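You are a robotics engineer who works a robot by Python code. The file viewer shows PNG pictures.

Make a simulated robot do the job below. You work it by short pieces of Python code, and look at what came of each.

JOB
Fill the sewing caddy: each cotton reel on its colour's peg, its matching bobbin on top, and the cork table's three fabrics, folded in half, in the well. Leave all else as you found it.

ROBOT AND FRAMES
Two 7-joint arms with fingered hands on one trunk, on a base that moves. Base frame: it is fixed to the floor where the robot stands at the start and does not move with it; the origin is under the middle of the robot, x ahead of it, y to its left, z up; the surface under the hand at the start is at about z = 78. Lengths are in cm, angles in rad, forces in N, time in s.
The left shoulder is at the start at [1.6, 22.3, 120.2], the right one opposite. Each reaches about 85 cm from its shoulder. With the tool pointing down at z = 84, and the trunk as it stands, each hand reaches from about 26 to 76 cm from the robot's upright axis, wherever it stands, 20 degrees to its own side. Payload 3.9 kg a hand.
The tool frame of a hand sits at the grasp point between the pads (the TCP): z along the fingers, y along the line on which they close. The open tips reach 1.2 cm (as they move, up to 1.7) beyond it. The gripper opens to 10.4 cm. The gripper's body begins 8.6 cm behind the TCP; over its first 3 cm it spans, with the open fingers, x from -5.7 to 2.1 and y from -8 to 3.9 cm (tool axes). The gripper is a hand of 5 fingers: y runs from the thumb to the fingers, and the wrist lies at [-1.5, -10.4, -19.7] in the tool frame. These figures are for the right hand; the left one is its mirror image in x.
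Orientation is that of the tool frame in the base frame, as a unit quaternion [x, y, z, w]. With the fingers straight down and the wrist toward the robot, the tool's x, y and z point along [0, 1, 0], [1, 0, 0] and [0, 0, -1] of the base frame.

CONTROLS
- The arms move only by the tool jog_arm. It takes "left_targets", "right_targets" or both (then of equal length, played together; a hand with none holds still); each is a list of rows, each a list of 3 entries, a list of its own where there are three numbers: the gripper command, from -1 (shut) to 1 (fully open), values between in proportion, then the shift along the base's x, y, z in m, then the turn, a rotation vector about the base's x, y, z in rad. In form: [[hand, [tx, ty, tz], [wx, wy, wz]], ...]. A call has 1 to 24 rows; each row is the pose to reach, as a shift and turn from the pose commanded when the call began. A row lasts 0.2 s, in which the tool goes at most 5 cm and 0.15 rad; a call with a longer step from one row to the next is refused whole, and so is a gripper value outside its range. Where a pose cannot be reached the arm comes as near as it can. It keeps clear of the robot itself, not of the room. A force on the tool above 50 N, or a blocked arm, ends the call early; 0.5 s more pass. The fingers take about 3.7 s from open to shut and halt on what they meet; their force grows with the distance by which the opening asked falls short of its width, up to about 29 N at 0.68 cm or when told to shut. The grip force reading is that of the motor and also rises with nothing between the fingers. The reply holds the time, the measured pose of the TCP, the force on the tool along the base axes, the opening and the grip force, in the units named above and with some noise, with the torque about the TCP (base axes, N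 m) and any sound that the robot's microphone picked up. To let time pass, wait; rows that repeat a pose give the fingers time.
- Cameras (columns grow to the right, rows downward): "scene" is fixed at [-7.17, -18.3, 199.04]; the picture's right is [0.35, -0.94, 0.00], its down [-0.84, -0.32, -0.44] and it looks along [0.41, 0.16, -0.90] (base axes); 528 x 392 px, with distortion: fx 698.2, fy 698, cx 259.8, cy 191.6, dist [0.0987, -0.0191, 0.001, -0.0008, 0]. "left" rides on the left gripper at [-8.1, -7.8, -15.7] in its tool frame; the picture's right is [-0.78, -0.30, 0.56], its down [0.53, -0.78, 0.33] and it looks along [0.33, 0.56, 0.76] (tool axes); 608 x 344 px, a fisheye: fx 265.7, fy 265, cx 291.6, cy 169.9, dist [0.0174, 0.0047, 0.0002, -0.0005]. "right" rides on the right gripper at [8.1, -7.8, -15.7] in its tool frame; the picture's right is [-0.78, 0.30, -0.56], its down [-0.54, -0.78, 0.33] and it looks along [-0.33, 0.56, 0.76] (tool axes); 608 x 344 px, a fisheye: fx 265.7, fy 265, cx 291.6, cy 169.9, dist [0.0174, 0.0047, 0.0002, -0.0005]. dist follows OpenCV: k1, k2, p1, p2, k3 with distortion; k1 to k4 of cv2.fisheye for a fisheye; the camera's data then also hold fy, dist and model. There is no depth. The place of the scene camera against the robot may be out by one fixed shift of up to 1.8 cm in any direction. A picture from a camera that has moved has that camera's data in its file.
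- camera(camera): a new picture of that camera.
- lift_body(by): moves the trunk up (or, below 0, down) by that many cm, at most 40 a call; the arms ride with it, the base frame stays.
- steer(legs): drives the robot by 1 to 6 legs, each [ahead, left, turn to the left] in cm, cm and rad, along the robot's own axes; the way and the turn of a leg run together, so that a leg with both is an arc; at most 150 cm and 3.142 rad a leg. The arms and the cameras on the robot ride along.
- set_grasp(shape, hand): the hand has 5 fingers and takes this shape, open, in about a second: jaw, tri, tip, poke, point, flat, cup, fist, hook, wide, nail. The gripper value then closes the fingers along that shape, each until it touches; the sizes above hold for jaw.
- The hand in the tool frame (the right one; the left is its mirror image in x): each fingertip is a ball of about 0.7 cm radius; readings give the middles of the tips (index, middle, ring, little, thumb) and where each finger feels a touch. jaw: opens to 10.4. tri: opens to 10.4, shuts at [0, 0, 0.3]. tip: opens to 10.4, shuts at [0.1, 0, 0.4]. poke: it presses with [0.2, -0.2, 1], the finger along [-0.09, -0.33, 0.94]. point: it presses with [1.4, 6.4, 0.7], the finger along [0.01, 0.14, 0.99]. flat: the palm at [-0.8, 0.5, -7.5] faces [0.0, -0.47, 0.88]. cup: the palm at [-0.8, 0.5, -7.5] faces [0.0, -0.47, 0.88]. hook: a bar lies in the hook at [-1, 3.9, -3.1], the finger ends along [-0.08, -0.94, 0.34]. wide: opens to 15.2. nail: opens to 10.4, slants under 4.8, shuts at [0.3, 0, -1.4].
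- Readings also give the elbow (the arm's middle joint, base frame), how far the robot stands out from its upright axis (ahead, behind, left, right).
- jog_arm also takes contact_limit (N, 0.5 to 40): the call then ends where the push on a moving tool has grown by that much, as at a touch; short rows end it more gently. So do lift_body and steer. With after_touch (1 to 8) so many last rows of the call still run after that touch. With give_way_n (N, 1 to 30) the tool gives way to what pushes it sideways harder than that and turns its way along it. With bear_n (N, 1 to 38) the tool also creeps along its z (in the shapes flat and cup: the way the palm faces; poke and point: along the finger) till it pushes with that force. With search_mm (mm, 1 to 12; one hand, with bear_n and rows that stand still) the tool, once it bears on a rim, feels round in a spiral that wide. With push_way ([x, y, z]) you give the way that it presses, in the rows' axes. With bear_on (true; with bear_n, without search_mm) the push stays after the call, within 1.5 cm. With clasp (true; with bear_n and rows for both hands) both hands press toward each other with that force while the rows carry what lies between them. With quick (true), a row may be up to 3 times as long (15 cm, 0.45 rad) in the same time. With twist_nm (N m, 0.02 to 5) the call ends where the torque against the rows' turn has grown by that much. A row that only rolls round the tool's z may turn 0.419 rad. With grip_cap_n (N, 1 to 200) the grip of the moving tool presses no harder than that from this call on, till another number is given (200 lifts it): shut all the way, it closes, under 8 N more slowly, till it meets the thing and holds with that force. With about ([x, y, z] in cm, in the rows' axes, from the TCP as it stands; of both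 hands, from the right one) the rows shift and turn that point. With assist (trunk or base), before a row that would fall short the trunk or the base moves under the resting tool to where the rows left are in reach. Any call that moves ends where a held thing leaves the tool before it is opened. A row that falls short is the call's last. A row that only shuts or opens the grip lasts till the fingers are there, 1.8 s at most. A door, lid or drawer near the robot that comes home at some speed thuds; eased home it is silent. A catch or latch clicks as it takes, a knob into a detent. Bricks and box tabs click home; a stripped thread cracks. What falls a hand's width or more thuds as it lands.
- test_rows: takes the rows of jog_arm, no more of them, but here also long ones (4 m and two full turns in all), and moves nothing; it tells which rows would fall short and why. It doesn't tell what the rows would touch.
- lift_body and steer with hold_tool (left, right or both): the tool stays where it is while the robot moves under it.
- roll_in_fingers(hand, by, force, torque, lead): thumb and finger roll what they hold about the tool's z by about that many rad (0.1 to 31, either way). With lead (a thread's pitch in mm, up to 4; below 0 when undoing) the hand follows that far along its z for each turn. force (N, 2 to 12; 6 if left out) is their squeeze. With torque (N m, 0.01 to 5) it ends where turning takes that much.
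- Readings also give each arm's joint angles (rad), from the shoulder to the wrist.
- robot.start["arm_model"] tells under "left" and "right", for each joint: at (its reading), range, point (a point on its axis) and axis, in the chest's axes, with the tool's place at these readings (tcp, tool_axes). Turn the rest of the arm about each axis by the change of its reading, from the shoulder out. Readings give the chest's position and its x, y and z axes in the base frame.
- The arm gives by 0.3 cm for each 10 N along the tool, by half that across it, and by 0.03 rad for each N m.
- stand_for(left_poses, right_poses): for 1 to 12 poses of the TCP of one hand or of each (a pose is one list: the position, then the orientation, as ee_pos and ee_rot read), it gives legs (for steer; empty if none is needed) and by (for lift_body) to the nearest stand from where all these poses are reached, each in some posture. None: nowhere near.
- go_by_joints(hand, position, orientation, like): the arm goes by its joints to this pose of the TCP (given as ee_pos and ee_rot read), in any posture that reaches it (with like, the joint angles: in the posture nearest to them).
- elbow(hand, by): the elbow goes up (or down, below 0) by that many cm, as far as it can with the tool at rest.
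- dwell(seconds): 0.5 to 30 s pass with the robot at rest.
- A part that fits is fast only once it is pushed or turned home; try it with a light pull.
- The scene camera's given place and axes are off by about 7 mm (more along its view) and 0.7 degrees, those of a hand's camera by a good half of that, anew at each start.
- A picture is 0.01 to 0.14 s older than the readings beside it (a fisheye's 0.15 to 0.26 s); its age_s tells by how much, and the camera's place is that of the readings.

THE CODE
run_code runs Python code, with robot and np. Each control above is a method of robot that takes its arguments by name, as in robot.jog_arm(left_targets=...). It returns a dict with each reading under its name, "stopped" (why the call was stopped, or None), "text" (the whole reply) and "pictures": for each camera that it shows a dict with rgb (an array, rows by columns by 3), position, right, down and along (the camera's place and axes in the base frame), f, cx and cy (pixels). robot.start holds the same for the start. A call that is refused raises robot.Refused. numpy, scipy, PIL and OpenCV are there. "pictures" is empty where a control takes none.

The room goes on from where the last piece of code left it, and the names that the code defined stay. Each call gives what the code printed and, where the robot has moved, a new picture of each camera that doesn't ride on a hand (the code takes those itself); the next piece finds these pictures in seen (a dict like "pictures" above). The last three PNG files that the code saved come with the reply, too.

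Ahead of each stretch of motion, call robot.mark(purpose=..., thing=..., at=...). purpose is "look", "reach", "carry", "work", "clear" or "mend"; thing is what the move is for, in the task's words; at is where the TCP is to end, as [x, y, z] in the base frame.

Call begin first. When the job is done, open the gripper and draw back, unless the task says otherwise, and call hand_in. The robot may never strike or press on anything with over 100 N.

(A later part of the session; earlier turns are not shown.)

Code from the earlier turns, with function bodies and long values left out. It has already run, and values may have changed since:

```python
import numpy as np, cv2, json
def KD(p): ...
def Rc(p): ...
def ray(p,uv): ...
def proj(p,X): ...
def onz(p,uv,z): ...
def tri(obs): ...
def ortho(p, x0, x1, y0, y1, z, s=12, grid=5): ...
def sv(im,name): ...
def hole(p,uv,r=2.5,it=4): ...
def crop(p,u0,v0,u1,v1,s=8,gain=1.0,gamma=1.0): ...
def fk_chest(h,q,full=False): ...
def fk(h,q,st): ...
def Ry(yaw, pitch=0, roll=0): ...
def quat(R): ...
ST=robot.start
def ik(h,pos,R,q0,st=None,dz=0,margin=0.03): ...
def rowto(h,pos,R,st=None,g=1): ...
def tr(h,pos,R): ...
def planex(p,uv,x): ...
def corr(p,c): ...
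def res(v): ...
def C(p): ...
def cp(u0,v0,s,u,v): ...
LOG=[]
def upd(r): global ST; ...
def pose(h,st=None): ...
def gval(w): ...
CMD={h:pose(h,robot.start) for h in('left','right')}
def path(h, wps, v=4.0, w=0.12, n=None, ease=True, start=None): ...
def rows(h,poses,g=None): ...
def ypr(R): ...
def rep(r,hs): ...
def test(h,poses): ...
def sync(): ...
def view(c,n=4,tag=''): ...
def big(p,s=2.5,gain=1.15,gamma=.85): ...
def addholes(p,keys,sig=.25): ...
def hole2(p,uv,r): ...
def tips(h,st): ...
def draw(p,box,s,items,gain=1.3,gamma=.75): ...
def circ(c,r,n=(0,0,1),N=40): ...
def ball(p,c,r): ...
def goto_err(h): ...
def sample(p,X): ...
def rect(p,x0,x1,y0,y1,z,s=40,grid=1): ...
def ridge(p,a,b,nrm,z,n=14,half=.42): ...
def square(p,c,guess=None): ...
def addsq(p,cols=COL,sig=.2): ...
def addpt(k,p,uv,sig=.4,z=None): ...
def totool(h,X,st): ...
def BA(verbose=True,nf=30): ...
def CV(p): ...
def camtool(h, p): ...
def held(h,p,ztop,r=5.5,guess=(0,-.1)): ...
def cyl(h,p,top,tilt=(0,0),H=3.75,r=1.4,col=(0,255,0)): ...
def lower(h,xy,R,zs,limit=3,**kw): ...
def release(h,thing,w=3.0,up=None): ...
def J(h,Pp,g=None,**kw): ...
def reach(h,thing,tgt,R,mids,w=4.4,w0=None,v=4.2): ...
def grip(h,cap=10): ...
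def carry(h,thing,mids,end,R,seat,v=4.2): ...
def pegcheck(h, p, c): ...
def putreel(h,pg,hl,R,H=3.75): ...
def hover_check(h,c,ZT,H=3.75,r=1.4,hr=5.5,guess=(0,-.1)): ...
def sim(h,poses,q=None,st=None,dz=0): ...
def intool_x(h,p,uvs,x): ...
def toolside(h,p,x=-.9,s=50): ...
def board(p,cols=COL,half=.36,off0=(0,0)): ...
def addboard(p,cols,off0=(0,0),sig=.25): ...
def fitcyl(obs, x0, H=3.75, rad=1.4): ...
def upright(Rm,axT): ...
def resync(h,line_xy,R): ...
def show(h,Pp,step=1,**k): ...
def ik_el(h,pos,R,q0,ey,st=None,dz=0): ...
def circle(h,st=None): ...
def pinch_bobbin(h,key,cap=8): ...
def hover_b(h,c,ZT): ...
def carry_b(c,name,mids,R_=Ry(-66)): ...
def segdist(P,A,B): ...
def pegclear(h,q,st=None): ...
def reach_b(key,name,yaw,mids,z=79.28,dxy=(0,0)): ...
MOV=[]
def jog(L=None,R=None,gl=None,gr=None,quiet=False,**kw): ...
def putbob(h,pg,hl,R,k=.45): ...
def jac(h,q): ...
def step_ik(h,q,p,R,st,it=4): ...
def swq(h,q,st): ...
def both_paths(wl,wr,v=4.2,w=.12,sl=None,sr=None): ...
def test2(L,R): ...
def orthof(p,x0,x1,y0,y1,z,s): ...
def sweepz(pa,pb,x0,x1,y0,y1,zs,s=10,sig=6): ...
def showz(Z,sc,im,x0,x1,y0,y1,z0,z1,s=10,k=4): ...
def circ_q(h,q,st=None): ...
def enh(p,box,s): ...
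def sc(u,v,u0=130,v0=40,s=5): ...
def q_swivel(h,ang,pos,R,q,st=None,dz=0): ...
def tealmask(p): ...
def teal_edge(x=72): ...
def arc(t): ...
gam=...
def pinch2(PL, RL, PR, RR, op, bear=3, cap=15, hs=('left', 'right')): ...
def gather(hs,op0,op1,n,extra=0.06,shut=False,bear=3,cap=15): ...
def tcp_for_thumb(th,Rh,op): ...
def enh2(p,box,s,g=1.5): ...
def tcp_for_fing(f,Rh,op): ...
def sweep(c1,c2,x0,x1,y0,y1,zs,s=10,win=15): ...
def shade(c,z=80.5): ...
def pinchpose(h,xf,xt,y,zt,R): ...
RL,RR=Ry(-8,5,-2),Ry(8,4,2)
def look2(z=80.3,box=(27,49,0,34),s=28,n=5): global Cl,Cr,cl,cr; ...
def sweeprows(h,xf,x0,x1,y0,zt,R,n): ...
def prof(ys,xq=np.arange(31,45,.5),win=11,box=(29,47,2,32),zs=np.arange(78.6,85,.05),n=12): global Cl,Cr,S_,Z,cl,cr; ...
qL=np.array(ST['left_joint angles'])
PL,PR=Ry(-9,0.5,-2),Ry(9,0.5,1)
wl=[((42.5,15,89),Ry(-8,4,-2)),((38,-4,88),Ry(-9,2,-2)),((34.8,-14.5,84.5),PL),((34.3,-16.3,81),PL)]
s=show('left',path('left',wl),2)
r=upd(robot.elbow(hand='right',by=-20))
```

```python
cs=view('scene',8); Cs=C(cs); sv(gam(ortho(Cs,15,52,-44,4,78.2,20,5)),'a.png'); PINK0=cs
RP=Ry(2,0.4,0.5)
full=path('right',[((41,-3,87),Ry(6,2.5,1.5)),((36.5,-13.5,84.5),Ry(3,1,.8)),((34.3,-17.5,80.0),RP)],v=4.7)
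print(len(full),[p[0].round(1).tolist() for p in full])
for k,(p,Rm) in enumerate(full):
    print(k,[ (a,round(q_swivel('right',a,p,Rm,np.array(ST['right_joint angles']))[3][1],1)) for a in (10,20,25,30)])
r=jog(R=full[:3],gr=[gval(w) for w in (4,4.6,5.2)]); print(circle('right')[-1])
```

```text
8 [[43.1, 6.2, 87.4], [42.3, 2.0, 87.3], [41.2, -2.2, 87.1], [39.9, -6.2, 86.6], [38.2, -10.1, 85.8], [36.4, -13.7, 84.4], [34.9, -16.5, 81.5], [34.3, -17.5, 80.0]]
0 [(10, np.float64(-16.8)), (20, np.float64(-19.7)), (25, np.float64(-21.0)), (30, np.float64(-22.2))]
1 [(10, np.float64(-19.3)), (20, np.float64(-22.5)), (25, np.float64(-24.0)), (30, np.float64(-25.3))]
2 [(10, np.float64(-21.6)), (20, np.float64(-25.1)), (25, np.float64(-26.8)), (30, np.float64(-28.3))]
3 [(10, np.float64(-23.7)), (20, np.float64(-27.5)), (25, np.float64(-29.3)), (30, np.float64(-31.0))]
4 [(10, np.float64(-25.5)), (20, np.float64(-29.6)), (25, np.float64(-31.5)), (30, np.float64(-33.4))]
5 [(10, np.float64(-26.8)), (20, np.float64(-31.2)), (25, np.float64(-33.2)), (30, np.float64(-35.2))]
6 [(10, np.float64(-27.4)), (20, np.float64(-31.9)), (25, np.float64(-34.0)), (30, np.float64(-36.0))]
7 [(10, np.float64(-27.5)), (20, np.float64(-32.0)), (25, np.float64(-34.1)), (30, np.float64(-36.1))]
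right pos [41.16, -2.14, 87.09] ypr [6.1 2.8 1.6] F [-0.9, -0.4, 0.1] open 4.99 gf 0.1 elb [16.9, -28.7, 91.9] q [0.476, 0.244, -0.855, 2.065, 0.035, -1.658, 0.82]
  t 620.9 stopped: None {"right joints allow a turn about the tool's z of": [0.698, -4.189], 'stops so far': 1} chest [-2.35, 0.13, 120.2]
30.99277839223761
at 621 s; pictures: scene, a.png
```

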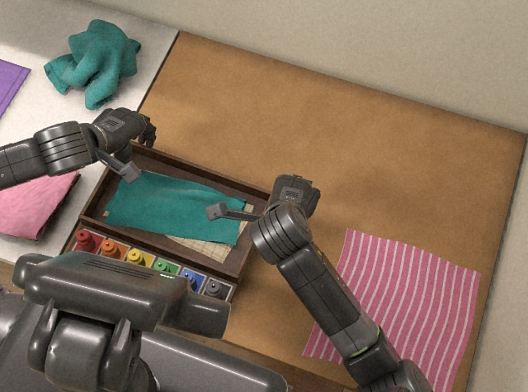

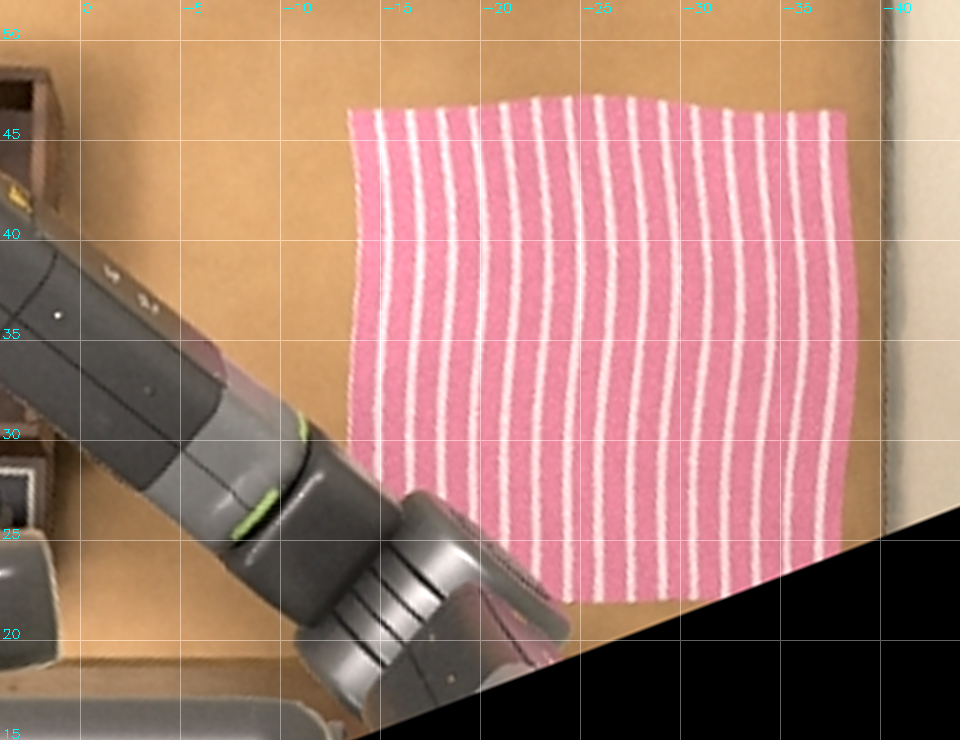

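```python
print({k:v for k,v in ST.items() if 'stand' in k or 'base' in k or 'robot' in k or 'chest' in k})
qR=np.array(ST['right_joint angles']); qL=np.array(ST['left_joint angles'])
for dy in (10,14):
    st=dict(ST); st['chest position']=(np.array(ST['chest position'])+[0,dy,0]).tolist(); print('shift',dy)
    for pos,Rm in [((41,-2,87),Ry(6,2,1)),((34.3,-8.5,79.3),RP),((34.3,-17.5,79.3),RP),((34.3,-26.5,79.3),Ry(7,1,1)),((42,-20,93),Ry(7,1,1)),((50,-5,96),Ry(7,1,1)),((50,7,96),Ry(7,1,1)),((33,7.5,83),Ry(7,-5,1))]:
        o=[]
        for a in (25,40,55,70,85):
            q,e,sw,E=q_swivel('right',a,pos,Rm,qR,st); o.append('%d:%s e%.1f'%(sw,E.round(0).astype(int).tolist(),e))
        print(' R',pos,' | '.join(o),q.round(2))
    for pos,Rm in [((43.4,25.9,87.4),RL),((40,8,88),RL),((34.3,-7.5,79.3),Ry(-7,.5,-1)),((42,-1,93),Ry(-7,.5,-1)),((50,26,96),Ry(-7,.5,-1)),((33,26.5,83),Ry(-7,-5,-1))]:
        o=[]
        for a in (35,45,55,70):
            q,e,sw,E=q_swivel('left',a,pos,Rm,qL,st); o.append('%d:%s e%.1f pc%.1f'%(sw,E.round(0).astype(int).tolist(),e,pegclear('left',q,st)))
        print(' L',pos,' | '.join(o),q.round(2))
cl=view('left',3);cr=view('right',3); sv(np.vstack([big(cl,1.6),big(cr,1.6)]),'a.png'); PRE=(cl,cr)
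```

```text
{'robot x, y, heading': [0.03, -0.11, 0.002], 'stands out': [50.0, 36.0, 59.0, 36.0], 'chest position': [-2.35, 0.13, 120.2], 'chest axes': [[0.9998, 0.0001, -0.022], [-0.0001, 1.0, -0.0011], [0.022, 0.0011, 0.9998]]}
shift 10
 R (41, -2, 87) 25:[11, -22, 90] e0.0 | 39:[14, -27, 94] e0.0 | 54:[17, -31, 98] e0.0 | 69:[20, -34, 104] e0.0 | 84:[24, -34, 110] e0.0 [ 1.16  0.8  -1.6   2.19  0.46 -1.32  1.43]
 R (34.3, -8.5, 79.3) 25:[-2, -24, 90] e0.0 | 40:[1, -30, 93] e0.0 | 54:[5, -34, 96] e0.0 | 70:[10, -37, 101] e0.0 | 84:[15, -39, 106] e0.0 [ 0.77  1.   -1.5   2.25  0.16 -1.23  1.46]
 R (34.3, -17.5, 79.3) 25:[-5, -22, 90] e0.0 | 40:[-4, -29, 92] e0.0 | 55:[-3, -34, 96] e0.0 | 69:[0, -39, 101] e0.0 | 85:[4, -42, 106] e0.0 [ 0.12  1.16 -0.74  2.22  0.27 -0.99  1.1 ]
 R (34.3, -26.5, 79.3) 25:[-4, -22, 89] e0.0 | 39:[-6, -28, 92] e0.0 | 55:[-6, -33, 96] e0.0 | 69:[-5, -38, 101] e0.0 | 84:[-3, -42, 106] e0.0 [-0.43  1.11 -0.03  2.08  0.65 -0.74  0.51]
 R (42, -20, 93) 25:[9, -27, 92] e0.0 | 39:[8, -33, 96] e0.0 | 54:[8, -38, 101] e0.0 | 70:[8, -41, 107] e0.0 | 84:[9, -43, 114] e0.0 [ 0.73  1.31 -0.89  2.18  0.87 -1.04  0.81]
 R (50, -5, 96) 25:[21, -21, 95] e0.0 | 40:[22, -26, 99] e0.0 | 54:[23, -30, 103] e0.0 | 70:[24, -33, 109] e0.0 | 84:[25, -35, 115] e0.0 [ 1.38  0.82 -1.46  1.96  0.85 -1.24  1.11]
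 R (50, 7, 96) 25:[24, -14, 96] e0.0 | 39:[26, -18, 100] e0.0 | 54:[28, -22, 104] e0.0 | 69:[30, -24, 110] e0.0 | 85:[31, -25, 116] e0.0 [ 1.43  0.47 -1.53  1.84  0.8  -1.36  1.31]
 R (33, 7.5, 83) 25:[12, -19, 90] e0.0 | 40:[17, -23, 93] e0.0 | 54:[21, -25, 97] e0.0 | 69:[26, -26, 103] e0.0 | 85:[30, -25, 109] e0.0 [ 1.22  0.45 -1.82  2.17  0.49 -1.49  1.74]
 L (43.4, 25.9, 87.4) 35:[11, 47, 92] e0.0 pc12.0 | 45:[13, 50, 95] e0.0 pc13.6 | 55:[14, 53, 98] e0.0 pc14.9 | 70:[17, 56, 104] e0.0 pc16.3 [ 0.74  0.87 -1.08  2.16  0.42 -1.26  1.06]
 L (40, 8, 88) 34:[19, 37, 93] e0.0 pc5.6 | 45:[22, 39, 96] e0.0 pc7.8 | 54:[25, 41, 99] e0.0 pc10.9 | 70:[29, 42, 104] e0.0 pc15.3 [ 1.06  0.36 -1.51  2.04  0.34 -1.58  1.47]
 L (34.3, -7.5, 79.3) 35:[20, 25, 94] e0.0 pc3.2 | 45:[23, 26, 96] e0.0 pc4.0 | 54:[25, 26, 98] e0.0 pc6.1 | 69:[28, 25, 103] e0.0 pc9.5 [ 1.02 -0.16 -1.75  1.54  0.35 -1.54  1.7 ]
 L (42, -1, 93) 34:[25, 28, 98] e0.0 pc5.4 | 45:[27, 29, 100] e0.0 pc7.9 | 54:[30, 31, 103] e0.0 pc11.4 | 70:[32, 32, 108] e0.0 pc17.2 [ 1.22  0.05 -1.45  1.75  0.56 -1.66  1.45]
 L (50, 26, 96) 35:[22, 45, 97] e0.0 pc13.2 | 45:[22, 48, 100] e0.0 pc17.3 | 55:[23, 51, 103] e0.0 pc21.4 | 70:[24, 54, 109] e0.0 pc25.4 [ 1.09  0.77 -1.09  1.96  0.77 -1.39  0.93]
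 L (33, 26.5, 83) 35:[4, 48, 92] e0.0 pc12.0 | 45:[6, 52, 94] e0.0 pc12.5 | 55:[9, 55, 97] e0.0 pc12.9 | 70:[13, 57, 102] e0.0 pc13.2 [ 0.56  0.92 -1.11  2.33  0.38 -1.39  1.15]
shift 14
 R (41, -2, 87) 25:[9, -19, 90] e0.0 | 40:[11, -25, 93] e0.0 | 54:[14, -29, 98] e0.0 | 70:[17, -32, 104] e0.0 | 84:[20, -33, 110] e0.0 [ 1.08  0.93 -1.5   2.21  0.47 -1.24  1.33]
 R (34.3, -8.5, 79.3) 25:[-4, -19, 90] e0.0 | 39:[-2, -26, 93] e0.0 | 54:[1, -31, 96] e0.0 | 69:[5, -35, 101] e0.0 | 84:[10, -37, 106] e0.0 [ 0.52  1.1  -1.21  2.25  0.19 -1.13  1.31]
 R (34.3, -17.5, 79.3) 25:[-5, -18, 89] e0.0 | 39:[-5, -24, 92] e0.0 | 55:[-5, -30, 96] e0.0 | 69:[-3, -34, 101] e0.0 | 84:[1, -38, 106] e0.0 [-0.17  1.16 -0.39  2.18  0.38 -0.9   0.92]
 R (34.3, -26.5, 79.3) 25:[-3, -19, 89] e0.0 | 39:[-5, -24, 92] e0.0 | 55:[-6, -29, 96] e0.0 | 69:[-6, -34, 101] e0.0 | 84:[-4, -37, 106] e0.0 [-0.52  1.09  0.13  1.99  0.83 -0.7   0.3 ]
 R (42, -20, 93) 25:[9, -24, 93] e0.0 | 39:[7, -30, 96] e0.0 | 55:[6, -35, 101] e0.0 | 69:[6, -38, 107] e0.0 | 84:[6, -40, 114] e0.0 [ 0.44  1.36 -0.57  2.12  0.96 -0.98  0.65]
 R (50, -5, 96) 25:[20, -19, 95] e0.0 | 40:[20, -24, 99] e0.0 | 54:[21, -29, 103] e0.0 | 70:[22, -32, 109] e0.0 | 84:[22, -33, 115] e0.0 [ 1.35  0.92 -1.42  1.97  0.88 -1.18  1.02]
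 R (50, 7, 96) 25:[23, -12, 96] e0.0 | 39:[25, -17, 99] e0.0 | 54:[27, -21, 104] e0.0 | 69:[28, -24, 109] e0.0 | 84:[30, -25, 116] e0.0 [ 1.42  0.59 -1.51  1.89  0.81 -1.33  1.26]
 R (33, 7.5, 83) 25:[9, -17, 90] e0.0 | 39:[14, -22, 93] e0.0 | 55:[19, -24, 97] e0.0 | 69:[23, -26, 103] e0.0 | 84:[27, -25, 108] e0.0 [ 1.18  0.6  -1.79  2.24  0.45 -1.46  1.67]
 L (43.4, 25.9, 87.4) 35:[13, 49, 92] e0.0 pc12.4 | 45:[15, 53, 95] e0.0 pc13.9 | 55:[17, 55, 98] e0.0 pc15.2 | 70:[20, 58, 104] e0.0 pc16.4 [ 0.85  0.77 -1.22  2.14  0.39 -1.32  1.16]
 L (40, 8, 88) 35:[21, 38, 94] e0.0 pc5.9 | 45:[24, 40, 96] e0.0 pc8.3 | 54:[26, 41, 99] e0.0 pc11.4 | 70:[30, 42, 105] e0.0 pc15.6 [ 1.09  0.23 -1.54  1.95  0.35 -1.6   1.51]
 L (34.3, -7.5, 79.3) 35:[20, 25, 95] e0.0 pc4.4 | 45:[22, 26, 97] e0.0 pc5.2 | 54:[25, 26, 99] e0.0 pc7.1 | 69:[27, 25, 103] e0.0 pc9.7 [ 1.02 -0.28 -1.76  1.38  0.38 -1.5   1.68]
 L (42, -1, 93) 34:[25, 28, 99] e0.0 pc6.5 | 45:[27, 30, 101] e0.0 pc9.0 | 54:[30, 31, 104] e0.0 pc12.2 | 70:[32, 32, 109] e0.0 pc17.7 [ 1.23 -0.07 -1.46  1.62  0.56 -1.64  1.45]
 L (50, 26, 96) 35:[23, 47, 98] e0.0 pc14.4 | 45:[24, 50, 100] e0.0 pc18.5 | 55:[25, 53, 104] e0.0 pc22.5 | 70:[26, 55, 109] e0.0 pc25.9 [ 1.14  0.67 -1.16  1.93  0.73 -1.44  1.01]
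 L (33, 26.5, 83) 34:[7, 51, 92] e0.0 pc12.0 | 45:[10, 54, 94] e0.0 pc12.5 | 55:[13, 57, 97] e0.0 pc12.9 | 70:[18, 59, 102] e0.0 pc13.2 [ 0.74  0.81 -1.32  2.31  0.36 -1.47  1.28]
at 621 s; pictures: a.png
```

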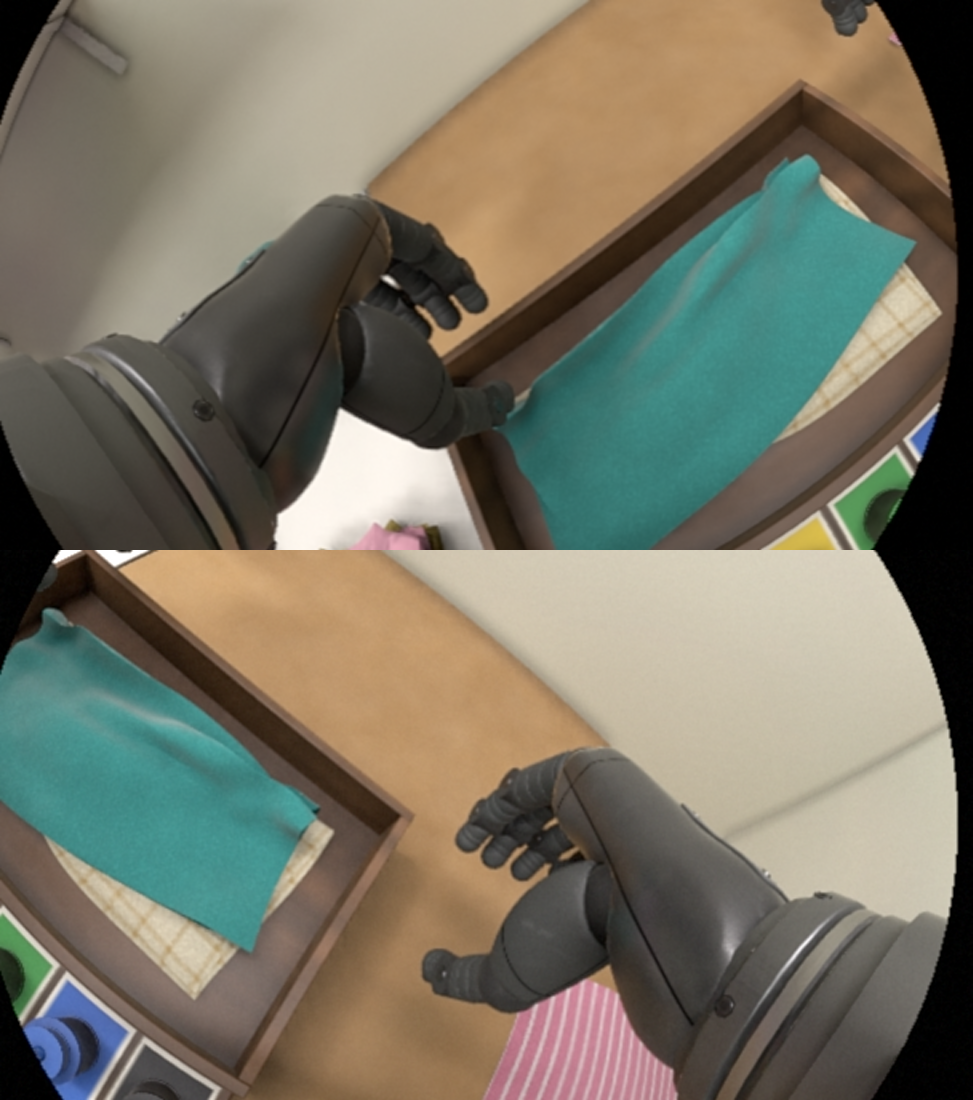

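```python
print(np.min([s['stands out'] for s in LOG if 'stands out' in s],0))
for s0,L,R,kw,s1 in MOV:
    if R is not None and circle('right',s0)[-1]<42:
        q0=np.array(s0['right_joint angles']); 
        try: ss=sim('right',R,q=q0,st=s0); pr=circ_q('right',ss[-1][2],s0)[1]
        except Exception as e: pr=None
        print(s1['time_s'],'dt %.1f'%(s1['time_s']-s0['time_s']),len(R),list(kw),pose('right',s0)[0].round(0),pose('right',s1)[0].round(0),'sw %.0f -> %.0f (sim %s)'%(circle('right',s0)[-1],circle('right',s1)[-1],pr),s0['right_elbow'][1],s1['right_elbow'][1])
```

```text
[40. 36. 28. 28.]
202.8 dt 4.3 15 [] [ 62. -24.  98.] [63.  7. 80.] sw 25 -> 51 (sim 23) -31.8 -18.2
403.0 dt 2.9 11 [] [42.  8. 93.] [ 63. -16.  80.] sw 16 -> 39 (sim 26) -16.1 -30.1
406.5 dt 3.5 15 ['bear_n', 'push_way'] [ 63. -16.  80.] [62.  7. 79.] sw 39 -> 28 (sim 51) -30.1 -13.2
407.9 dt 1.4 5 [] [62.  7. 79.] [62. -1. 82.] sw 28 -> 44 (sim 29) -13.2 -22.6
410.6 dt 1.5 5 [] [62. -1. 82.] [ 63. -17.  80.] sw 9 -> 28 (sim 14) -15.9 -28.0
411.8 dt 1.2 5 ['bear_n', 'push_way', 'bear_on'] [ 63. -17.  80.] [ 63. -17.  79.] sw 28 -> 27 (sim 28) -28.0 -27.9
413.0 dt 1.2 3 ['bear_n', 'push_way', 'bear_on'] [ 63. -17.  79.] [ 63. -15.  79.] sw 27 -> 26 (sim 26) -27.9 -26.5
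415.6 dt 2.6 11 ['bear_n', 'push_way'] [ 63. -15.  79.] [62.  6. 79.] sw 26 -> 17 (sim 31) -26.5 -12.8
417.5 dt 1.9 8 [] [62.  6. 79.] [ 62. -13.  79.] sw 17 -> 36 (sim 18) -12.8 -26.4
418.7 dt 1.2 5 ['bear_n', 'push_way', 'bear_on'] [ 62. -13.  79.] [ 62. -13.  79.] sw 36 -> 36 (sim 36) -26.4 -26.4
421.3 dt 2.6 10 ['bear_n', 'push_way'] [ 62. -13.  79.] [ 69. -10.  79.] sw 36 -> 37 (sim 38) -26.4 -21.7
424.2 dt 2.9 9 [] [ 69. -10.  79.] [ 63. -12.  85.] sw 37 -> 38 (sim 39) -21.7 -29.0
425.5 dt 1.3 4 [] [ 63. -12.  85.] [ 62. -12.  80.] sw 38 -> 38 (sim 38) -29.0 -28.4
426.8 dt 1.3 5 ['bear_n', 'push_way', 'bear_on'] [ 62. -12.  80.] [ 62. -12.  79.] sw 38 -> 38 (sim 38) -28.4 -28.3
428.3 dt 1.5 10 ['bear_n', 'push_way', 'grip_cap_n'] [ 62. -12.  79.] [ 63. -12.  79.] sw 38 -> 38 (sim 37) -28.3 -27.7
431.1 dt 2.8 5 [] [ 63. -12.  79.] [ 62. -12.  80.] sw 38 -> 38 (sim 38) -27.7 -28.9
432.6 dt 1.5 5 ['bear_n', 'push_way', 'bear_on'] [ 62. -12.  80.] [ 62. -12.  79.] sw 38 -> 38 (sim 38) -28.9 -28.8
434.2 dt 1.6 5 ['bear_n', 'push_way', 'grip_cap_n', 'bear_on'] [ 62. -12.  79.] [ 64. -12.  79.] sw 38 -> 37 (sim 38) -28.8 -28.1
436.8 dt 2.6 5 [] [ 64. -12.  79.] [ 62. -12.  80.] sw 37 -> 37 (sim 38) -28.1 -29.5
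438.3 dt 1.5 5 ['bear_n', 'push_way', 'bear_on'] [ 62. -12.  80.] [ 62. -12.  80.] sw 37 -> 37 (sim 37) -29.5 -29.3
440.1 dt 1.8 6 ['bear_n', 'push_way', 'bear_on'] [ 62. -12.  80.] [ 66. -12.  79.] sw 37 -> 37 (sim 37) -29.3 -27.3
442.4 dt 2.3 6 [] [ 66. -12.  79.] [ 63. -12.  80.] sw 37 -> 37 (sim 37) -27.3 -26.8
443.9 dt 1.5 5 ['bear_n', 'push_way', 'bear_on'] [ 63. -12.  80.] [ 63. -12.  79.] sw 37 -> 36 (sim 36) -26.8 -26.7
445.4 dt 1.5 5 ['bear_n', 'push_way', 'bear_on'] [ 63. -12.  79.] [ 60. -12.  79.] sw 36 -> 37 (sim 37) -26.7 -28.2
447.8 dt 2.4 8 ['grip_cap_n'] [ 60. -12.  79.] [ 61. -12.  79.] sw 37 -> 37 (sim 37) -28.2 -28.7
461.3 dt 13.5 7 [] [ 61. -12.  79.] [ 62. -12.  84.] sw 37 -> 36 (sim 37) -28.7 -29.2
462.9 dt 1.6 6 [] [ 62. -12.  84.] [ 62. -11.  88.] sw 36 -> 35 (sim 36) -29.2 -28.7
470.0 dt 7.1 8 [] [ 62. -11.  88.] [56.  0. 97.] sw 35 -> 38 (sim 34) -28.7 -24.5
474.9 dt 4.9 13 [] [56.  0. 97.] [31.  7. 92.] sw 38 -> 79 (sim 59) -24.5 -24.1
620.9 dt 1.0 3 [] [43.  9. 87.] [41. -2. 87.] sw 17 -> 31 (sim 21) -17.6 -28.7
at 621 s; pictures: none, as the robot has not moved
```

```python
r=upd(robot.elbow(hand='right',by=-3.6)); rep(r,['right']); print(circle('right')[-1])
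s=show('right',full[3:]); print([circ_q('right',a[2])[1] for a in s])
if circle('right')[-1]<15:
    r=jog(R=full[3:5],gr=[gval(w) for w in (5.7,6.2)],give_way_n=25); print(circle('right')[-1])
```

```text
right pos [41.19, -2.13, 87.1] ypr [6.1 2.7 1.6] F [-1.0, -1.0, 0.2] open 5.02 gf 0.1 elb [10.5, -20.4, 88.6] q [0.244, -0.024, -0.583, 2.063, -0.19, -1.63, 0.438]
  t 622.1 stopped: None {'stops so far': 1} chest [-2.36, 0.18, 120.19]
6.425318214580493
every row is in reach err 0.0 min y -31.8 min z 87.9 [[9.0, -23.0, 88.0], [6.0, -26.0, 88.0], [3.0, -28.0, 88.0], [-0.0, -31.0, 89.0], [-2.0, -32.0, 89.0]] [-0.15  0.31 -0.29  2.27  0.02 -1.39  0.4 ]
[8, 10, 14, 18, 19]
right pos [38.13, -10.11, 85.84] ypr [4.  1.8 1.2] F [-1.3, -0.1, 0.1] open 6.08 gf 0.2 elb [6.1, -25.8, 87.8] q [0.103, 0.134, -0.445, 2.239, -0.087, -1.623, 0.396]
  t 623.1 stopped: None {"right joints allow a turn about the tool's z of": [0.698, -4.363], 'stops so far': 1} chest [-2.41, 0.13, 120.19]
10.265332522121504
at 623 s; pictures: scene
```

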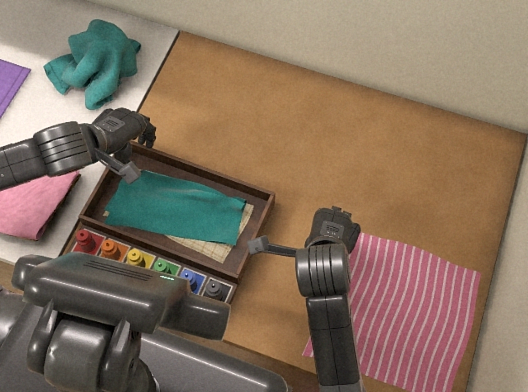

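```python
r=upd(robot.elbow(hand='right',by=-1)); rep(r,['right']); print(circle('right')[-1])
Pp=path('right',[((36.0,-14.5,83.5),Ry(3,1,.8)),((34.3,-17.3,79.9),RP)],v=3.2)
s=show('right',Pp); print([circ_q('right',a[2])[1] for a in s])
if min(a[0][1] for a in s)>-30.3:
    r=jog(R=Pp,gr=list(np.linspace(gval(6.6),gval(8),len(Pp))),give_way_n=25); print(circle('right')[-1],tips('right',ST).round(2).tolist())
    cs=view('scene',4);cr=view('right',4); sv(np.hstack([gam(ortho(C(cs),15,52,-44,4,78.2,14,5)),gam(ortho(C(cr),15,52,-44,4,78.2,14,5))]),'a.png')
```

```text
right pos [38.13, -10.1, 85.83] ypr [3.8 1.7 1.2] F [-1.2, -0.5, 0.3] open 6.14 gf 0.1 elb [6.1, -25.8, 87.8] q [0.105, 0.133, -0.445, 2.239, -0.089, -1.625, 0.396]
  t 623.5 stopped: None {'stops so far': 1} chest [-2.4, 0.13, 120.19]
10.249338594501399
every row is in reach err 0.0 min y -31.3 min z 87.9 [[5.0, -27.0, 88.0], [3.0, -28.0, 88.0], [1.0, -30.0, 88.0], [-1.0, -31.0, 89.0], [-2.0, -31.0, 89.0]] [-0.15  0.3  -0.29  2.26  0.01 -1.39  0.39]
[11, 13, 15, 17, 18]
at 624 s; pictures: scene
```

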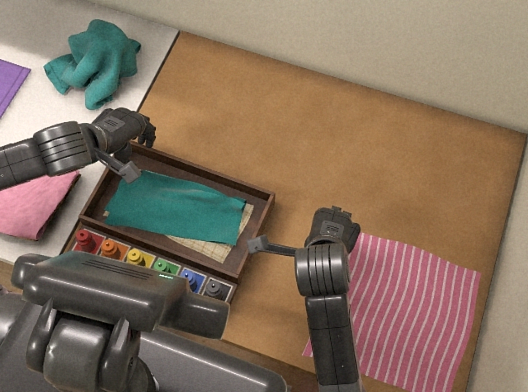

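```python
for yw,pt in ((-10,.4),(-4,.4),(2,.4),(8,.4),(14,.4)):
    Rm=Ry(yw,pt,.5)
    A=path('right',[((36.0,-14.5,83.5),Ry((yw+4)/2,1,.8)),((34.3,-17.0,79.9),Rm)],v=3.2)
    B=path('right',[((34.3,-8,79.3),Rm)],v=2,start=A[-1])
    D=path('right',[((34.3,-10,82.5),Rm),((34.3,-23,82.5),Ry(7,.5,1)),((34.3,-26.3,79.7),Ry(7,.5,1))],start=B[-1])
    E=path('right',[((35,-26,86),Ry(7,2,1)),((40,-22,93),Ry(7,4,1)),((50,-8,96),Ry(7,4,1)),((53,7.5,96),Ry(7,4,1))],start=D[-1])
    s=sim('right',A+B+D+E); ys=[round(a[0][1],1) for a in s]; n=np.cumsum([len(A),len(B),len(D),len(E)])
    print(yw,'A',min(ys[:n[0]]),'B',ys[n[1]-1],'D',ys[n[1]:n[2]],'E',ys[n[2]:])
```

```text
-10 A -28.3 B -22.0 D [np.float64(-22.0), np.float64(-24.0), np.float64(-28.0), np.float64(-32.1), np.float64(-35.5), np.float64(-37.2), np.float64(-37.5)] E [np.float64(-37.9), np.float64(-38.6), np.float64(-38.6), np.float64(-37.7), np.float64(-36.0), np.float64(-34.1), np.float64(-32.0), np.float64(-29.6), np.float64(-27.4), np.float64(-25.2), np.float64(-22.8), np.float64(-21.0), np.float64(-18.6), np.float64(-17.3)]
-4 A -29.7 B -23.2 D [np.float64(-23.3), np.float64(-25.2), np.float64(-28.8), np.float64(-32.3), np.float64(-35.4), np.float64(-37.0), np.float64(-37.3)] E [np.float64(-37.8), np.float64(-38.4), np.float64(-38.5), np.float64(-37.6), np.float64(-35.8), np.float64(-33.8), np.float64(-31.7), np.float64(-29.3), np.float64(-27.0), np.float64(-24.8), np.float64(-22.3), np.float64(-20.5), np.float64(-18.2), np.float64(-17.0)]
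2 A -31.1 B -24.5 D [np.float64(-24.6), np.float64(-26.5), np.float64(-29.6), np.float64(-32.5), np.float64(-35.2), np.float64(-36.8), np.float64(-37.1)] E [np.float64(-37.6), np.float64(-38.2), np.float64(-38.3), np.float64(-37.4), np.float64(-35.7), np.float64(-33.7), np.float64(-31.6), np.float64(-29.4), np.float64(-27.0), np.float64(-24.8), np.float64(-22.3), np.float64(-20.3), np.float64(-17.8), np.float64(-16.6)]
8 A -32.6 B -25.8 D [np.float64(-26.0), np.float64(-27.9), np.float64(-30.4), np.float64(-32.8), np.float64(-35.1), np.float64(-36.6), np.float64(-37.0)] E [np.float64(-37.4), np.float64(-38.1), np.float64(-38.1), np.float64(-37.2), np.float64(-35.5), np.float64(-33.6), np.float64(-31.5), np.float64(-29.4), np.float64(-27.0), np.float64(-24.9), np.float64(-22.5), np.float64(-20.8), np.float64(-18.7), np.float64(-17.4)]
14 A -33.9 B -27.1 D [np.float64(-27.3), np.float64(-29.2), np.float64(-31.2), np.float64(-33.1), np.float64(-35.0), np.float64(-36.5), np.float64(-36.9)] E [np.float64(-37.3), np.float64(-37.9), np.float64(-38.0), np.float64(-37.1), np.float64(-35.4), np.float64(-33.4), np.float64(-31.1), np.float64(-28.7), np.float64(-26.7), np.float64(-24.4), np.float64(-22.1), np.float64(-20.0), np.float64(-17.7), np.float64(-16.4)]
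at 624 s; pictures: none, as the robot has not moved
```

```python
RP=Ry(-4,.4,.5)
Pp=path('right',[((36.0,-14.5,83.5),Ry(0,1,.8)),((34.3,-17.0,79.9),RP)],v=3.2)
robot.mark(purpose='reach',thing='pink fabric',at=[34.3,-17.0,79.3])
r=jog(R=Pp,gr=list(np.linspace(gval(6.6),gval(8),len(Pp))),give_way_n=25); print(circle('right')[-1],tips('right',ST).round(2).tolist())
if not r['stopped'] and r['right_elbow'][1]>-31:
    CMD['right']=Pp[-1]
    r=jog(R=[Pp[-1]]*4,bear_n=4,push_way=[0,0,-1],bear_on=True); print(tips('right',ST).round(2).tolist(),r['right_touch'])
cs=view('scene',4);cr=view('right',4); sv(np.hstack([gam(ortho(C(cs),15,52,-44,4,78.2,14,5)),gam(ortho(C(cr),15,52,-44,4,78.2,14,5))]),'a.png')
```

```text
right pos [34.23, -17.03, 79.97] ypr [-3.9  0.5  0.7] F [-1.1, -0.1, -0.1] open 8.03 gf 0.0 elb [-2.0, -29.9, 88.4] q [-0.152, 0.251, -0.312, 2.269, -0.096, -1.426, 0.469]
  t 625.0 stopped: None {"right joints allow a turn about the tool's z of": [0.698, -4.538], 'stops so far': 1} chest [-2.44, 0.11, 120.19]
14.204267143573217 [[38.94, -16.77, 79.59], [38.9, -18.38, 79.54], [38.72, -20.11, 79.89], [38.43, -21.56, 81.2], [29.54, -16.68, 79.65]]
right pos [34.2, -17.03, 79.35] ypr [-3.8  0.5  0.7] F [-1.1, -0.8, 0.3] open 8.03 gf 0.1 elb [-2.3, -29.9, 88.5] q [-0.162, 0.253, -0.314, 2.253, -0.099, -1.403, 0.473]
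  t 626.2 stopped: None {'left_mean force': [0.32, 0.26, 0.05], 'right_mean force': [-1.06, -0.39, 0.08], 'right_still pressing with': 4, "right joints allow a turn about the tool's z of": [0.698, -4.538], 'stops so far': 1} chest [-2.43, 0.11, 120.19]
Traceback (most recent call last):
  File "code188", line 7, in <module>
    r=jog(R=[Pp[-1]]*4,bear_n=4,push_way=[0,0,-1],bear_on=True); print(tips('right',ST).round(2).tolist(),r['right_touch'])
                                                                                                          ~^^^^^^^^^^^^^^^
KeyError: 'right_touch'
at 626 s; pictures: scene
```

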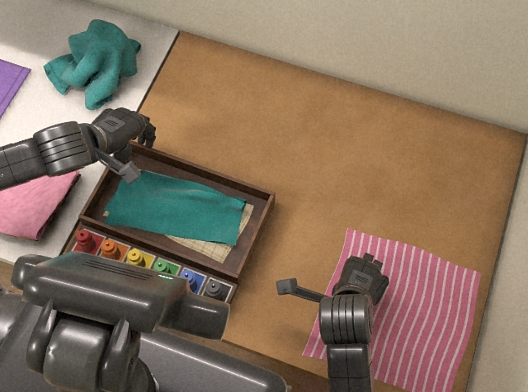

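```python
p0,R0_=CMD['right']
Pp=[(p0,R0_)]*3+path('right',[(p0+[0,10.3,0],R0_)],v=1.5)
robot.mark(purpose='work',thing='pink fabric',at=Pp[-1][0].round(1).tolist())
r=jog(R=Pp,bear_n=4,push_way=[0,0,-1]); print(tips('right',ST).round(2).tolist(),r.get('right_touch'),circle('right')[-1])
cs=view('scene',4);cr=view('right',4); sv(np.hstack([gam(ortho(C(cs),15,52,-40,6,78.2,14,5)),gam(ortho(C(cr),15,52,-40,6,78.2,14,5))]),'a.png')
```

```text
right pos [33.99, -6.69, 79.2] ypr [-3.7  0.2  0.6] F [-3.6, -1.4, 5.4] open 7.16 gf 5.6 elb [-0.6, -22.1, 87.4] q [-0.099, 0.026, -0.55, 2.142, -0.384, -1.466, 0.536]
  t 628.9 stopped: None {"right joints allow a turn about the tool's z of": [0.175, -4.712], 'stops so far': 1} chest [-2.55, 0.17, 120.19]
[[38.0, -6.4, 78.68], [38.19, -8.1, 78.85], [37.97, -9.75, 79.09], [38.04, -11.22, 80.51], [30.01, -6.66, 78.82]] None -2.8621724297038638
at 629 s; pictures: scene, a.png
```

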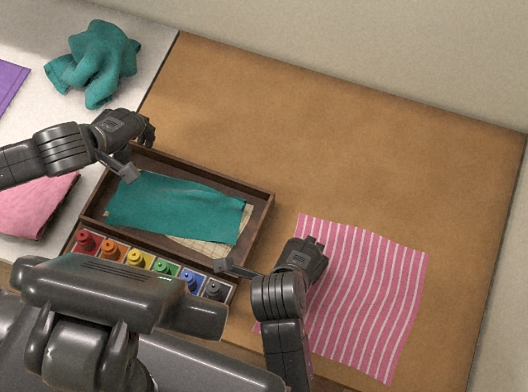

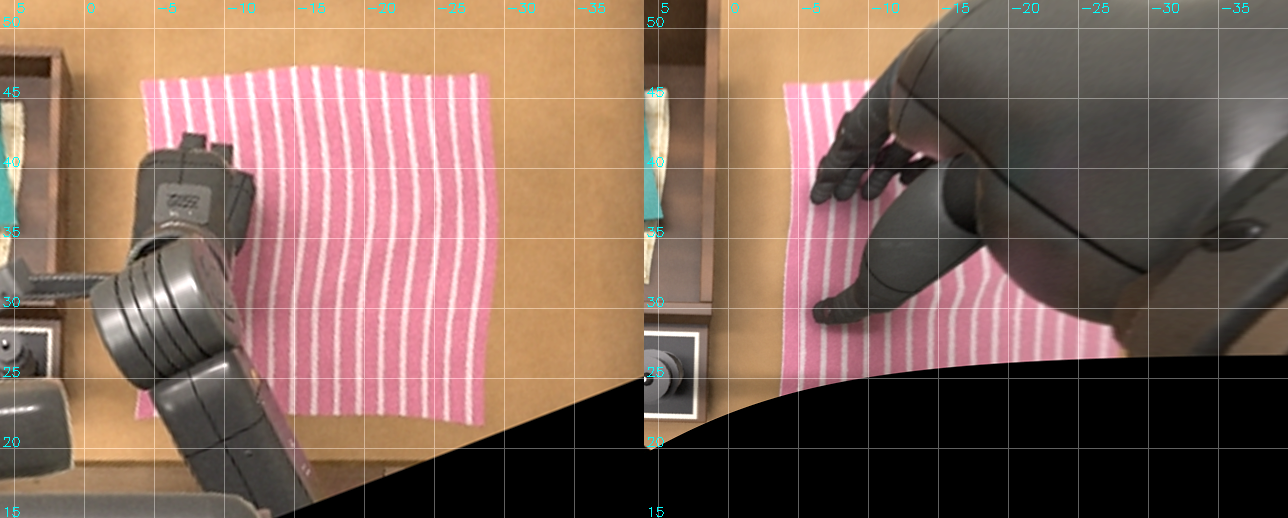

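```python
PL,PR=Ry(-6,0.6,-1),Ry(6,0.5,1)
p0=CMD['right'][0]
wr=[(p0+[0.1,-.6,2.0],Ry(-3,.4,.5)),((34.3,-12,82.6),Ry(-1,.5,.6)),((34.3,-20.5,82.6),Ry(3,.5,.8))]
wl=[((43,16,88.3),Ry(-8,4,-2)),((40.5,3.5,88),Ry(-7,2.5,-1.5))]
L,R=both_paths(wl,wr,v=4.4)
print(len(L),test2(L,R))
s=sim('right',R); print([round(a[0][1],1) for a in s],[circ_q('right',a[2])[1] for a in s])
L2=path('left',[((36,-5,85),PL),((34.25,-7.1,79.8),PL)],start=L[-1])
sl=sim('left',L+L2); print([circ_q('left',a[2])[1] for a in sl],[round(pegclear('left',a[2]),1) for a in sl])
if min(a[0][1] for a in s)>-31.2:
    robot.mark(purpose='reach',thing='pink fabric',at=[34.2,-26.2,79.3])
    n=len(L)
    r=jog(L=L,R=R,gl=[gval(4)]*n,gr=[gval(8)]*2+list(np.linspace(gval(7.4),gval(5.2),n-2)),give_way_n=25); print(circle('right')[-1],circle('left')[-1])
```

```text
7 every row is in reach
[np.float64(-21.9), np.float64(-23.2), np.float64(-25.1), np.float64(-27.3), np.float64(-29.5), np.float64(-31.6), np.float64(-32.5)] [-2, 1, 5, 9, 14, 20, 22]
[73, 68, 64, 60, 56, 53, 51, 50, 47, 45, 43, 42, 42] [np.float64(16.2), np.float64(15.6), np.float64(14.6), np.float64(13.1), np.float64(11.0), np.float64(8.0), np.float64(6.8), np.float64(5.8), np.float64(4.4), np.float64(3.7), np.float64(3.1), np.float64(2.7), np.float64(2.6)]
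at 629 s; pictures: scene
```

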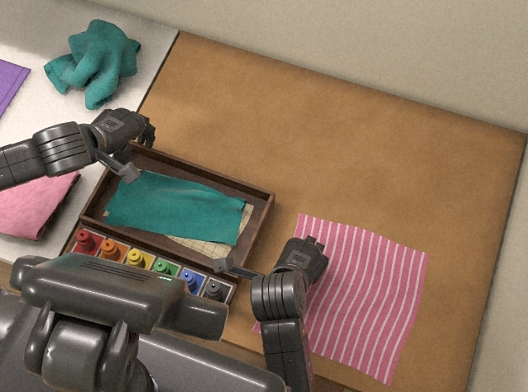

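```python
wr=[(p0+[0.1,-.6,2.0],Ry(-3,.4,.5)),((34.3,-11,82.6),Ry(-1,.5,.6)),((34.3,-18.2,82.6),Ry(2,.5,.8))]
wl=[((43,16,88.3),Ry(-8,4,-2)),((40.5,3.5,88),Ry(-7,2.5,-1.5))]
L,R=both_paths(wl,wr,v=4.4)
s=sim('right',R); print(len(L),test2(L,R),[round(a[0][1],1) for a in s])
if min(a[0][1] for a in s)>-31.3:
    robot.mark(purpose='reach',thing='pink fabric',at=[34.2,-26.2,79.3])
    n=len(L)
    r=jog(L=L,R=R,gl=[gval(4)]*n,gr=[gval(8)]*2+list(np.linspace(gval(7.4),gval(5.2),n-2)),give_way_n=25); print(circle('right')[-1],circle('left')[-1])
    r=upd(robot.elbow(hand='right',by=-5)); rep(r,['right']); print(circle('right')[-1])
```

```text
7 every row is in reach [np.float64(-21.9), np.float64(-22.8), np.float64(-24.4), np.float64(-26.3), np.float64(-28.1), np.float64(-29.9), np.float64(-30.7)]
left pos [40.32, 3.39, 88.04] ypr [-7.   2.6 -1.2] F [0.5, 0.3, 0.2] open 3.91 gf 0.0 elb [20.8, 33.5, 96.0] q [0.661, 0.401, -1.042, 2.122, 0.204, -1.66, 1.031]
right pos [34.55, -18.33, 82.39] ypr [1.5 0.8 0.8] F [-1.0, -0.3, 0.2] open 5.05 gf 0.0 elb [-1.2, -30.6, 88.5] q [-0.131, 0.269, -0.227, 2.323, 0.04, -1.47, 0.333]
  t 631.0 stopped: None {"left joints allow a turn about the tool's z of": [4.189, -0.524], "right joints allow a turn about the tool's z of": [0.873, -4.363], 'stops so far': 1} chest [-2.4, -0.02, 120.19]
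16.586661376416316 46.62687649389398
right pos [34.54, -18.27, 82.38] ypr [1.5 0.7 0.8] F [-1.2, -0.2, -0.1] open 5.21 gf 0.0 elb [-2.0, -27.5, 87.9] q [-0.15, 0.168, -0.169, 2.323, 0.014, -1.475, 0.225]
  t 631.7 stopped: None {'right hand out of reach, approached as far as the arm can': 'row 1', 'stops so far': 1} chest [-2.41, 0.04, 120.16]
9.935283386013767
at 632 s; pictures: scene
```

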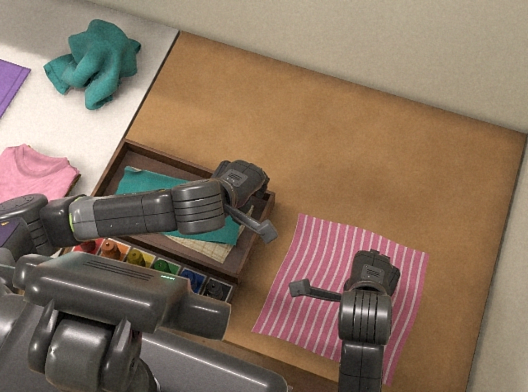

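```python
r=upd(robot.elbow(hand='left',by=7)); rep(r,['left']); print(circle('left')[-1])
cs=view('scene',6);cr=view('right',4);cl=view('left',4); sv(np.hstack([gam(ortho(C(c),17,51,-34,2,78.2,14,5)) for c in (cs,cl,cr)]),'a.png')
for yr,ywr,ror,ywl,rol in ((-26.1,6,1,-6,-1),(-25.8,2,0,-8,-2),(-25.5,0,-1,-10,-2),(-25.5,-2,-1,-12,-2),(-25.3,0,0,-8,-2)):
    PL,PR=Ry(ywl,.6,rol),Ry(ywr,.5,ror)
    L,R=both_paths([((36,-4.5,85.5),PL),((34.25,-7.1,79.8),PL)],[((34.3,yr+1,81.8),PR),((34.2,yr,79.7),PR)],v=4)
    s=sim('right',R); sl=sim('left',L)
    print(yr,ywr,ror,ywl,test2(L,R)[:110],[round(a[0][1],1) for a in s],[round(pegclear('left',a[2]),1) for a in sl][-1])
```

```text
left pos [40.32, 3.44, 87.97] ypr [-7.   2.5 -1.1] F [0.2, 0.3, 0.3] open 3.91 gf 0.1 elb [25.4, 36.4, 102.6] q [0.937, 0.504, -1.34, 2.121, 0.356, -1.576, 1.311]
  t 632.7 stopped: None {'stops so far': 1} chest [-2.38, -0.01, 120.26]
65.06331652555848
-26.1 6 1 -6 every row is in reach [np.float64(-28.5), np.float64(-30.0), np.float64(-31.5), np.float64(-32.8), np.float64(-33.2), np.float64(-33.2)] 5.1
-25.8 2 0 -8 every row is in reach [np.float64(-28.2), np.float64(-29.4), np.float64(-30.5), np.float64(-31.5), np.float64(-32.0), np.float64(-32.0)] 5.2
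-25.5 0 -1 -10 every row is in reach [np.float64(-28.1), np.float64(-29.0), np.float64(-29.9), np.float64(-30.8), np.float64(-31.2), np.float64(-31.3)] 5.2
-25.5 -2 -1 -12 every row is in reach [np.float64(-28.0), np.float64(-28.7), np.float64(-29.5), np.float64(-30.3), np.float64(-30.7), np.float64(-30.7)] 5.3
-25.3 0 0 -8 every row is in reach [np.float64(-28.1), np.float64(-29.0), np.float64(-29.9), np.float64(-30.8), np.float64(-31.2), np.float64(-31.2)] 5.2
at 633 s; pictures: scene, a.png
```

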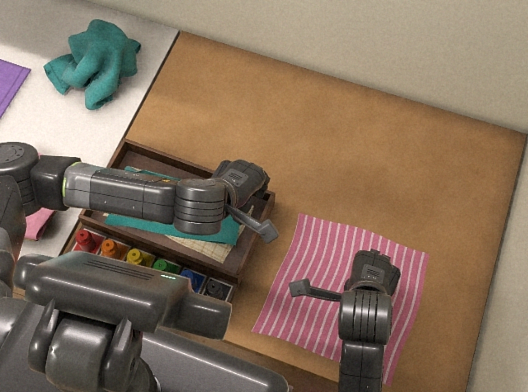

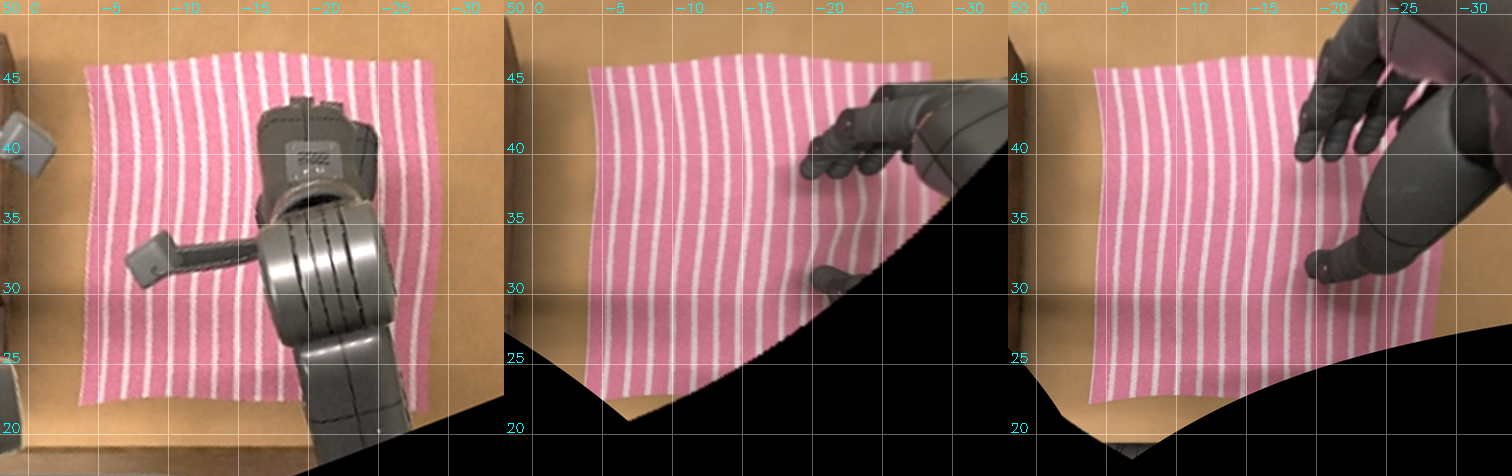

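```python
PL,PR=Ry(-8,.8,-1.2),Ry(0,.5,0)
L,R=both_paths([((36,-4.7,85.5),PL),((34.3,-7.3,79.75),PL)],[((34.3,-24.4,81.8),PR),((34.2,-25.4,79.6),PR)],v=4)
print(test2(L,R))
robot.mark(purpose='reach',thing='pink fabric',at=[34.3,-7.3,79.3])
n=len(L)
r=jog(L=L,R=R,gl=[gval(4)]*n,gr=[gval(4.6)]+[gval(4)]*(n-1),give_way_n=25); print(circle('right')[-1],circle('left')[-1])
if not r['stopped']:
    r=upd(robot.elbow(hand='right',by=-5)); rep(r,['right']); print(circle('right')[-1])
    r=jog(L=[L[-1]]*5,R=[R[-1]]*5,bear_n=5,push_way=[0,0,-1],bear_on=True)
    for h in('left','right'): print(tips(h,ST).round(2).tolist(),r.get(h+'_touch'))
def look3(z=78.2,box=(17,51,-34,2),s=14,n=4):
    global cs,cl,cr
    cs=view('scene',n);cr=view('right',n);cl=view('left',n); sv(np.hstack([gam(ortho(C(c),*box,z,s,5)) for c in (cs,cl,cr)]),'b.png')
    sv(np.vstack([big(cl,1.6),big(cr,1.6)]),'a.png')
look3()
```

```text
every row is in reach
left pos [34.05, -7.48, 79.79] ypr [-8.2  0.9 -1.1] F [0.2, 0.4, 0.4] open 3.91 gf 0.0 elb [24.1, 26.2, 96.6] q [0.778, 0.18, -1.515, 1.89, 0.117, -1.613, 1.431]
right pos [34.44, -25.57, 79.3] ypr [-0.2  0.4  0.1] F [-1.2, -0.4, 0.4] open 4.09 gf 0.1 elb [-4.5, -31.3, 89.3] q [-0.237, 0.278, 0.016, 2.241, 0.187, -1.318, 0.169]
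  t 634.4 stopped: None {"left joints allow a turn about the tool's z of": [1.396, -0.524], "right joints allow a turn about the tool's z of": [0.698, -4.189], 'stops so far': 1} chest [-2.42, -0.11, 120.26]
21.526564246511363 54.25297238955394
right pos [34.4, -25.6, 79.36] ypr [-0.2  0.7 -0.1] F [-1.2, -0.4, 0.2] open 4.09 gf 0.1 elb [-4.7, -27.9, 88.5] q [-0.236, 0.168, 0.077, 2.244, 0.164, -1.333, 0.049]
  t 635.4 stopped: None {'right hand out of reach, approached as far as the arm can': 'row 1', 'stops so far': 1} chest [-2.43, -0.13, 120.27]
14.260567470284606
left pos [34.12, -7.45, 79.24] ypr [-8.2  0.8 -1.2] F [-0.2, 0.7, 4.7] open 4.0 gf 0.0 elb [23.9, 26.2, 96.5] q [0.771, 0.182, -1.518, 1.874, 0.112, -1.593, 1.431]
right pos [34.41, -25.55, 79.18] ypr [-0.2  0.5 -0.2] F [-1.8, -0.3, 4.5] open 4.09 gf 0.1 elb [-4.6, -28.0, 88.5] q [-0.234, 0.169, 0.075, 2.238, 0.162, -1.33, 0.051]
  t 636.8 stopped: None {'left_mean force': [0.2, 0.4, 2.36], 'left_still pressing with': 5, 'left_touch': [None, None, None, None, [-0.3, -3.19, 1.22]], 'right_mean force': [-1.51, -0.38, 4.24], 'right_still pressing with': 5, "left joints allow a turn about the tool's z of": [1.396, -0.698], "right joints allow a turn about the tool's z of": [0.524, -4.189], 'stops so far': 1} chest [-2.5, -0.07, 120.27]
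[[36.65, -8.39, 78.83], [36.96, -6.76, 78.87], [37.21, -5.07, 79.14], [37.67, -3.6, 80.38], [31.3, -7.05, 78.98]] [None, None, None, None, [-0.3, -3.19, 1.22]]
[[37.1, -25.02, 78.81], [37.23, -26.65, 78.85], [37.13, -28.3, 79.23], [37.32, -29.88, 80.41], [31.65, -25.55, 78.87]] None
at 637 s; pictures: scene, b.png, a.png
```

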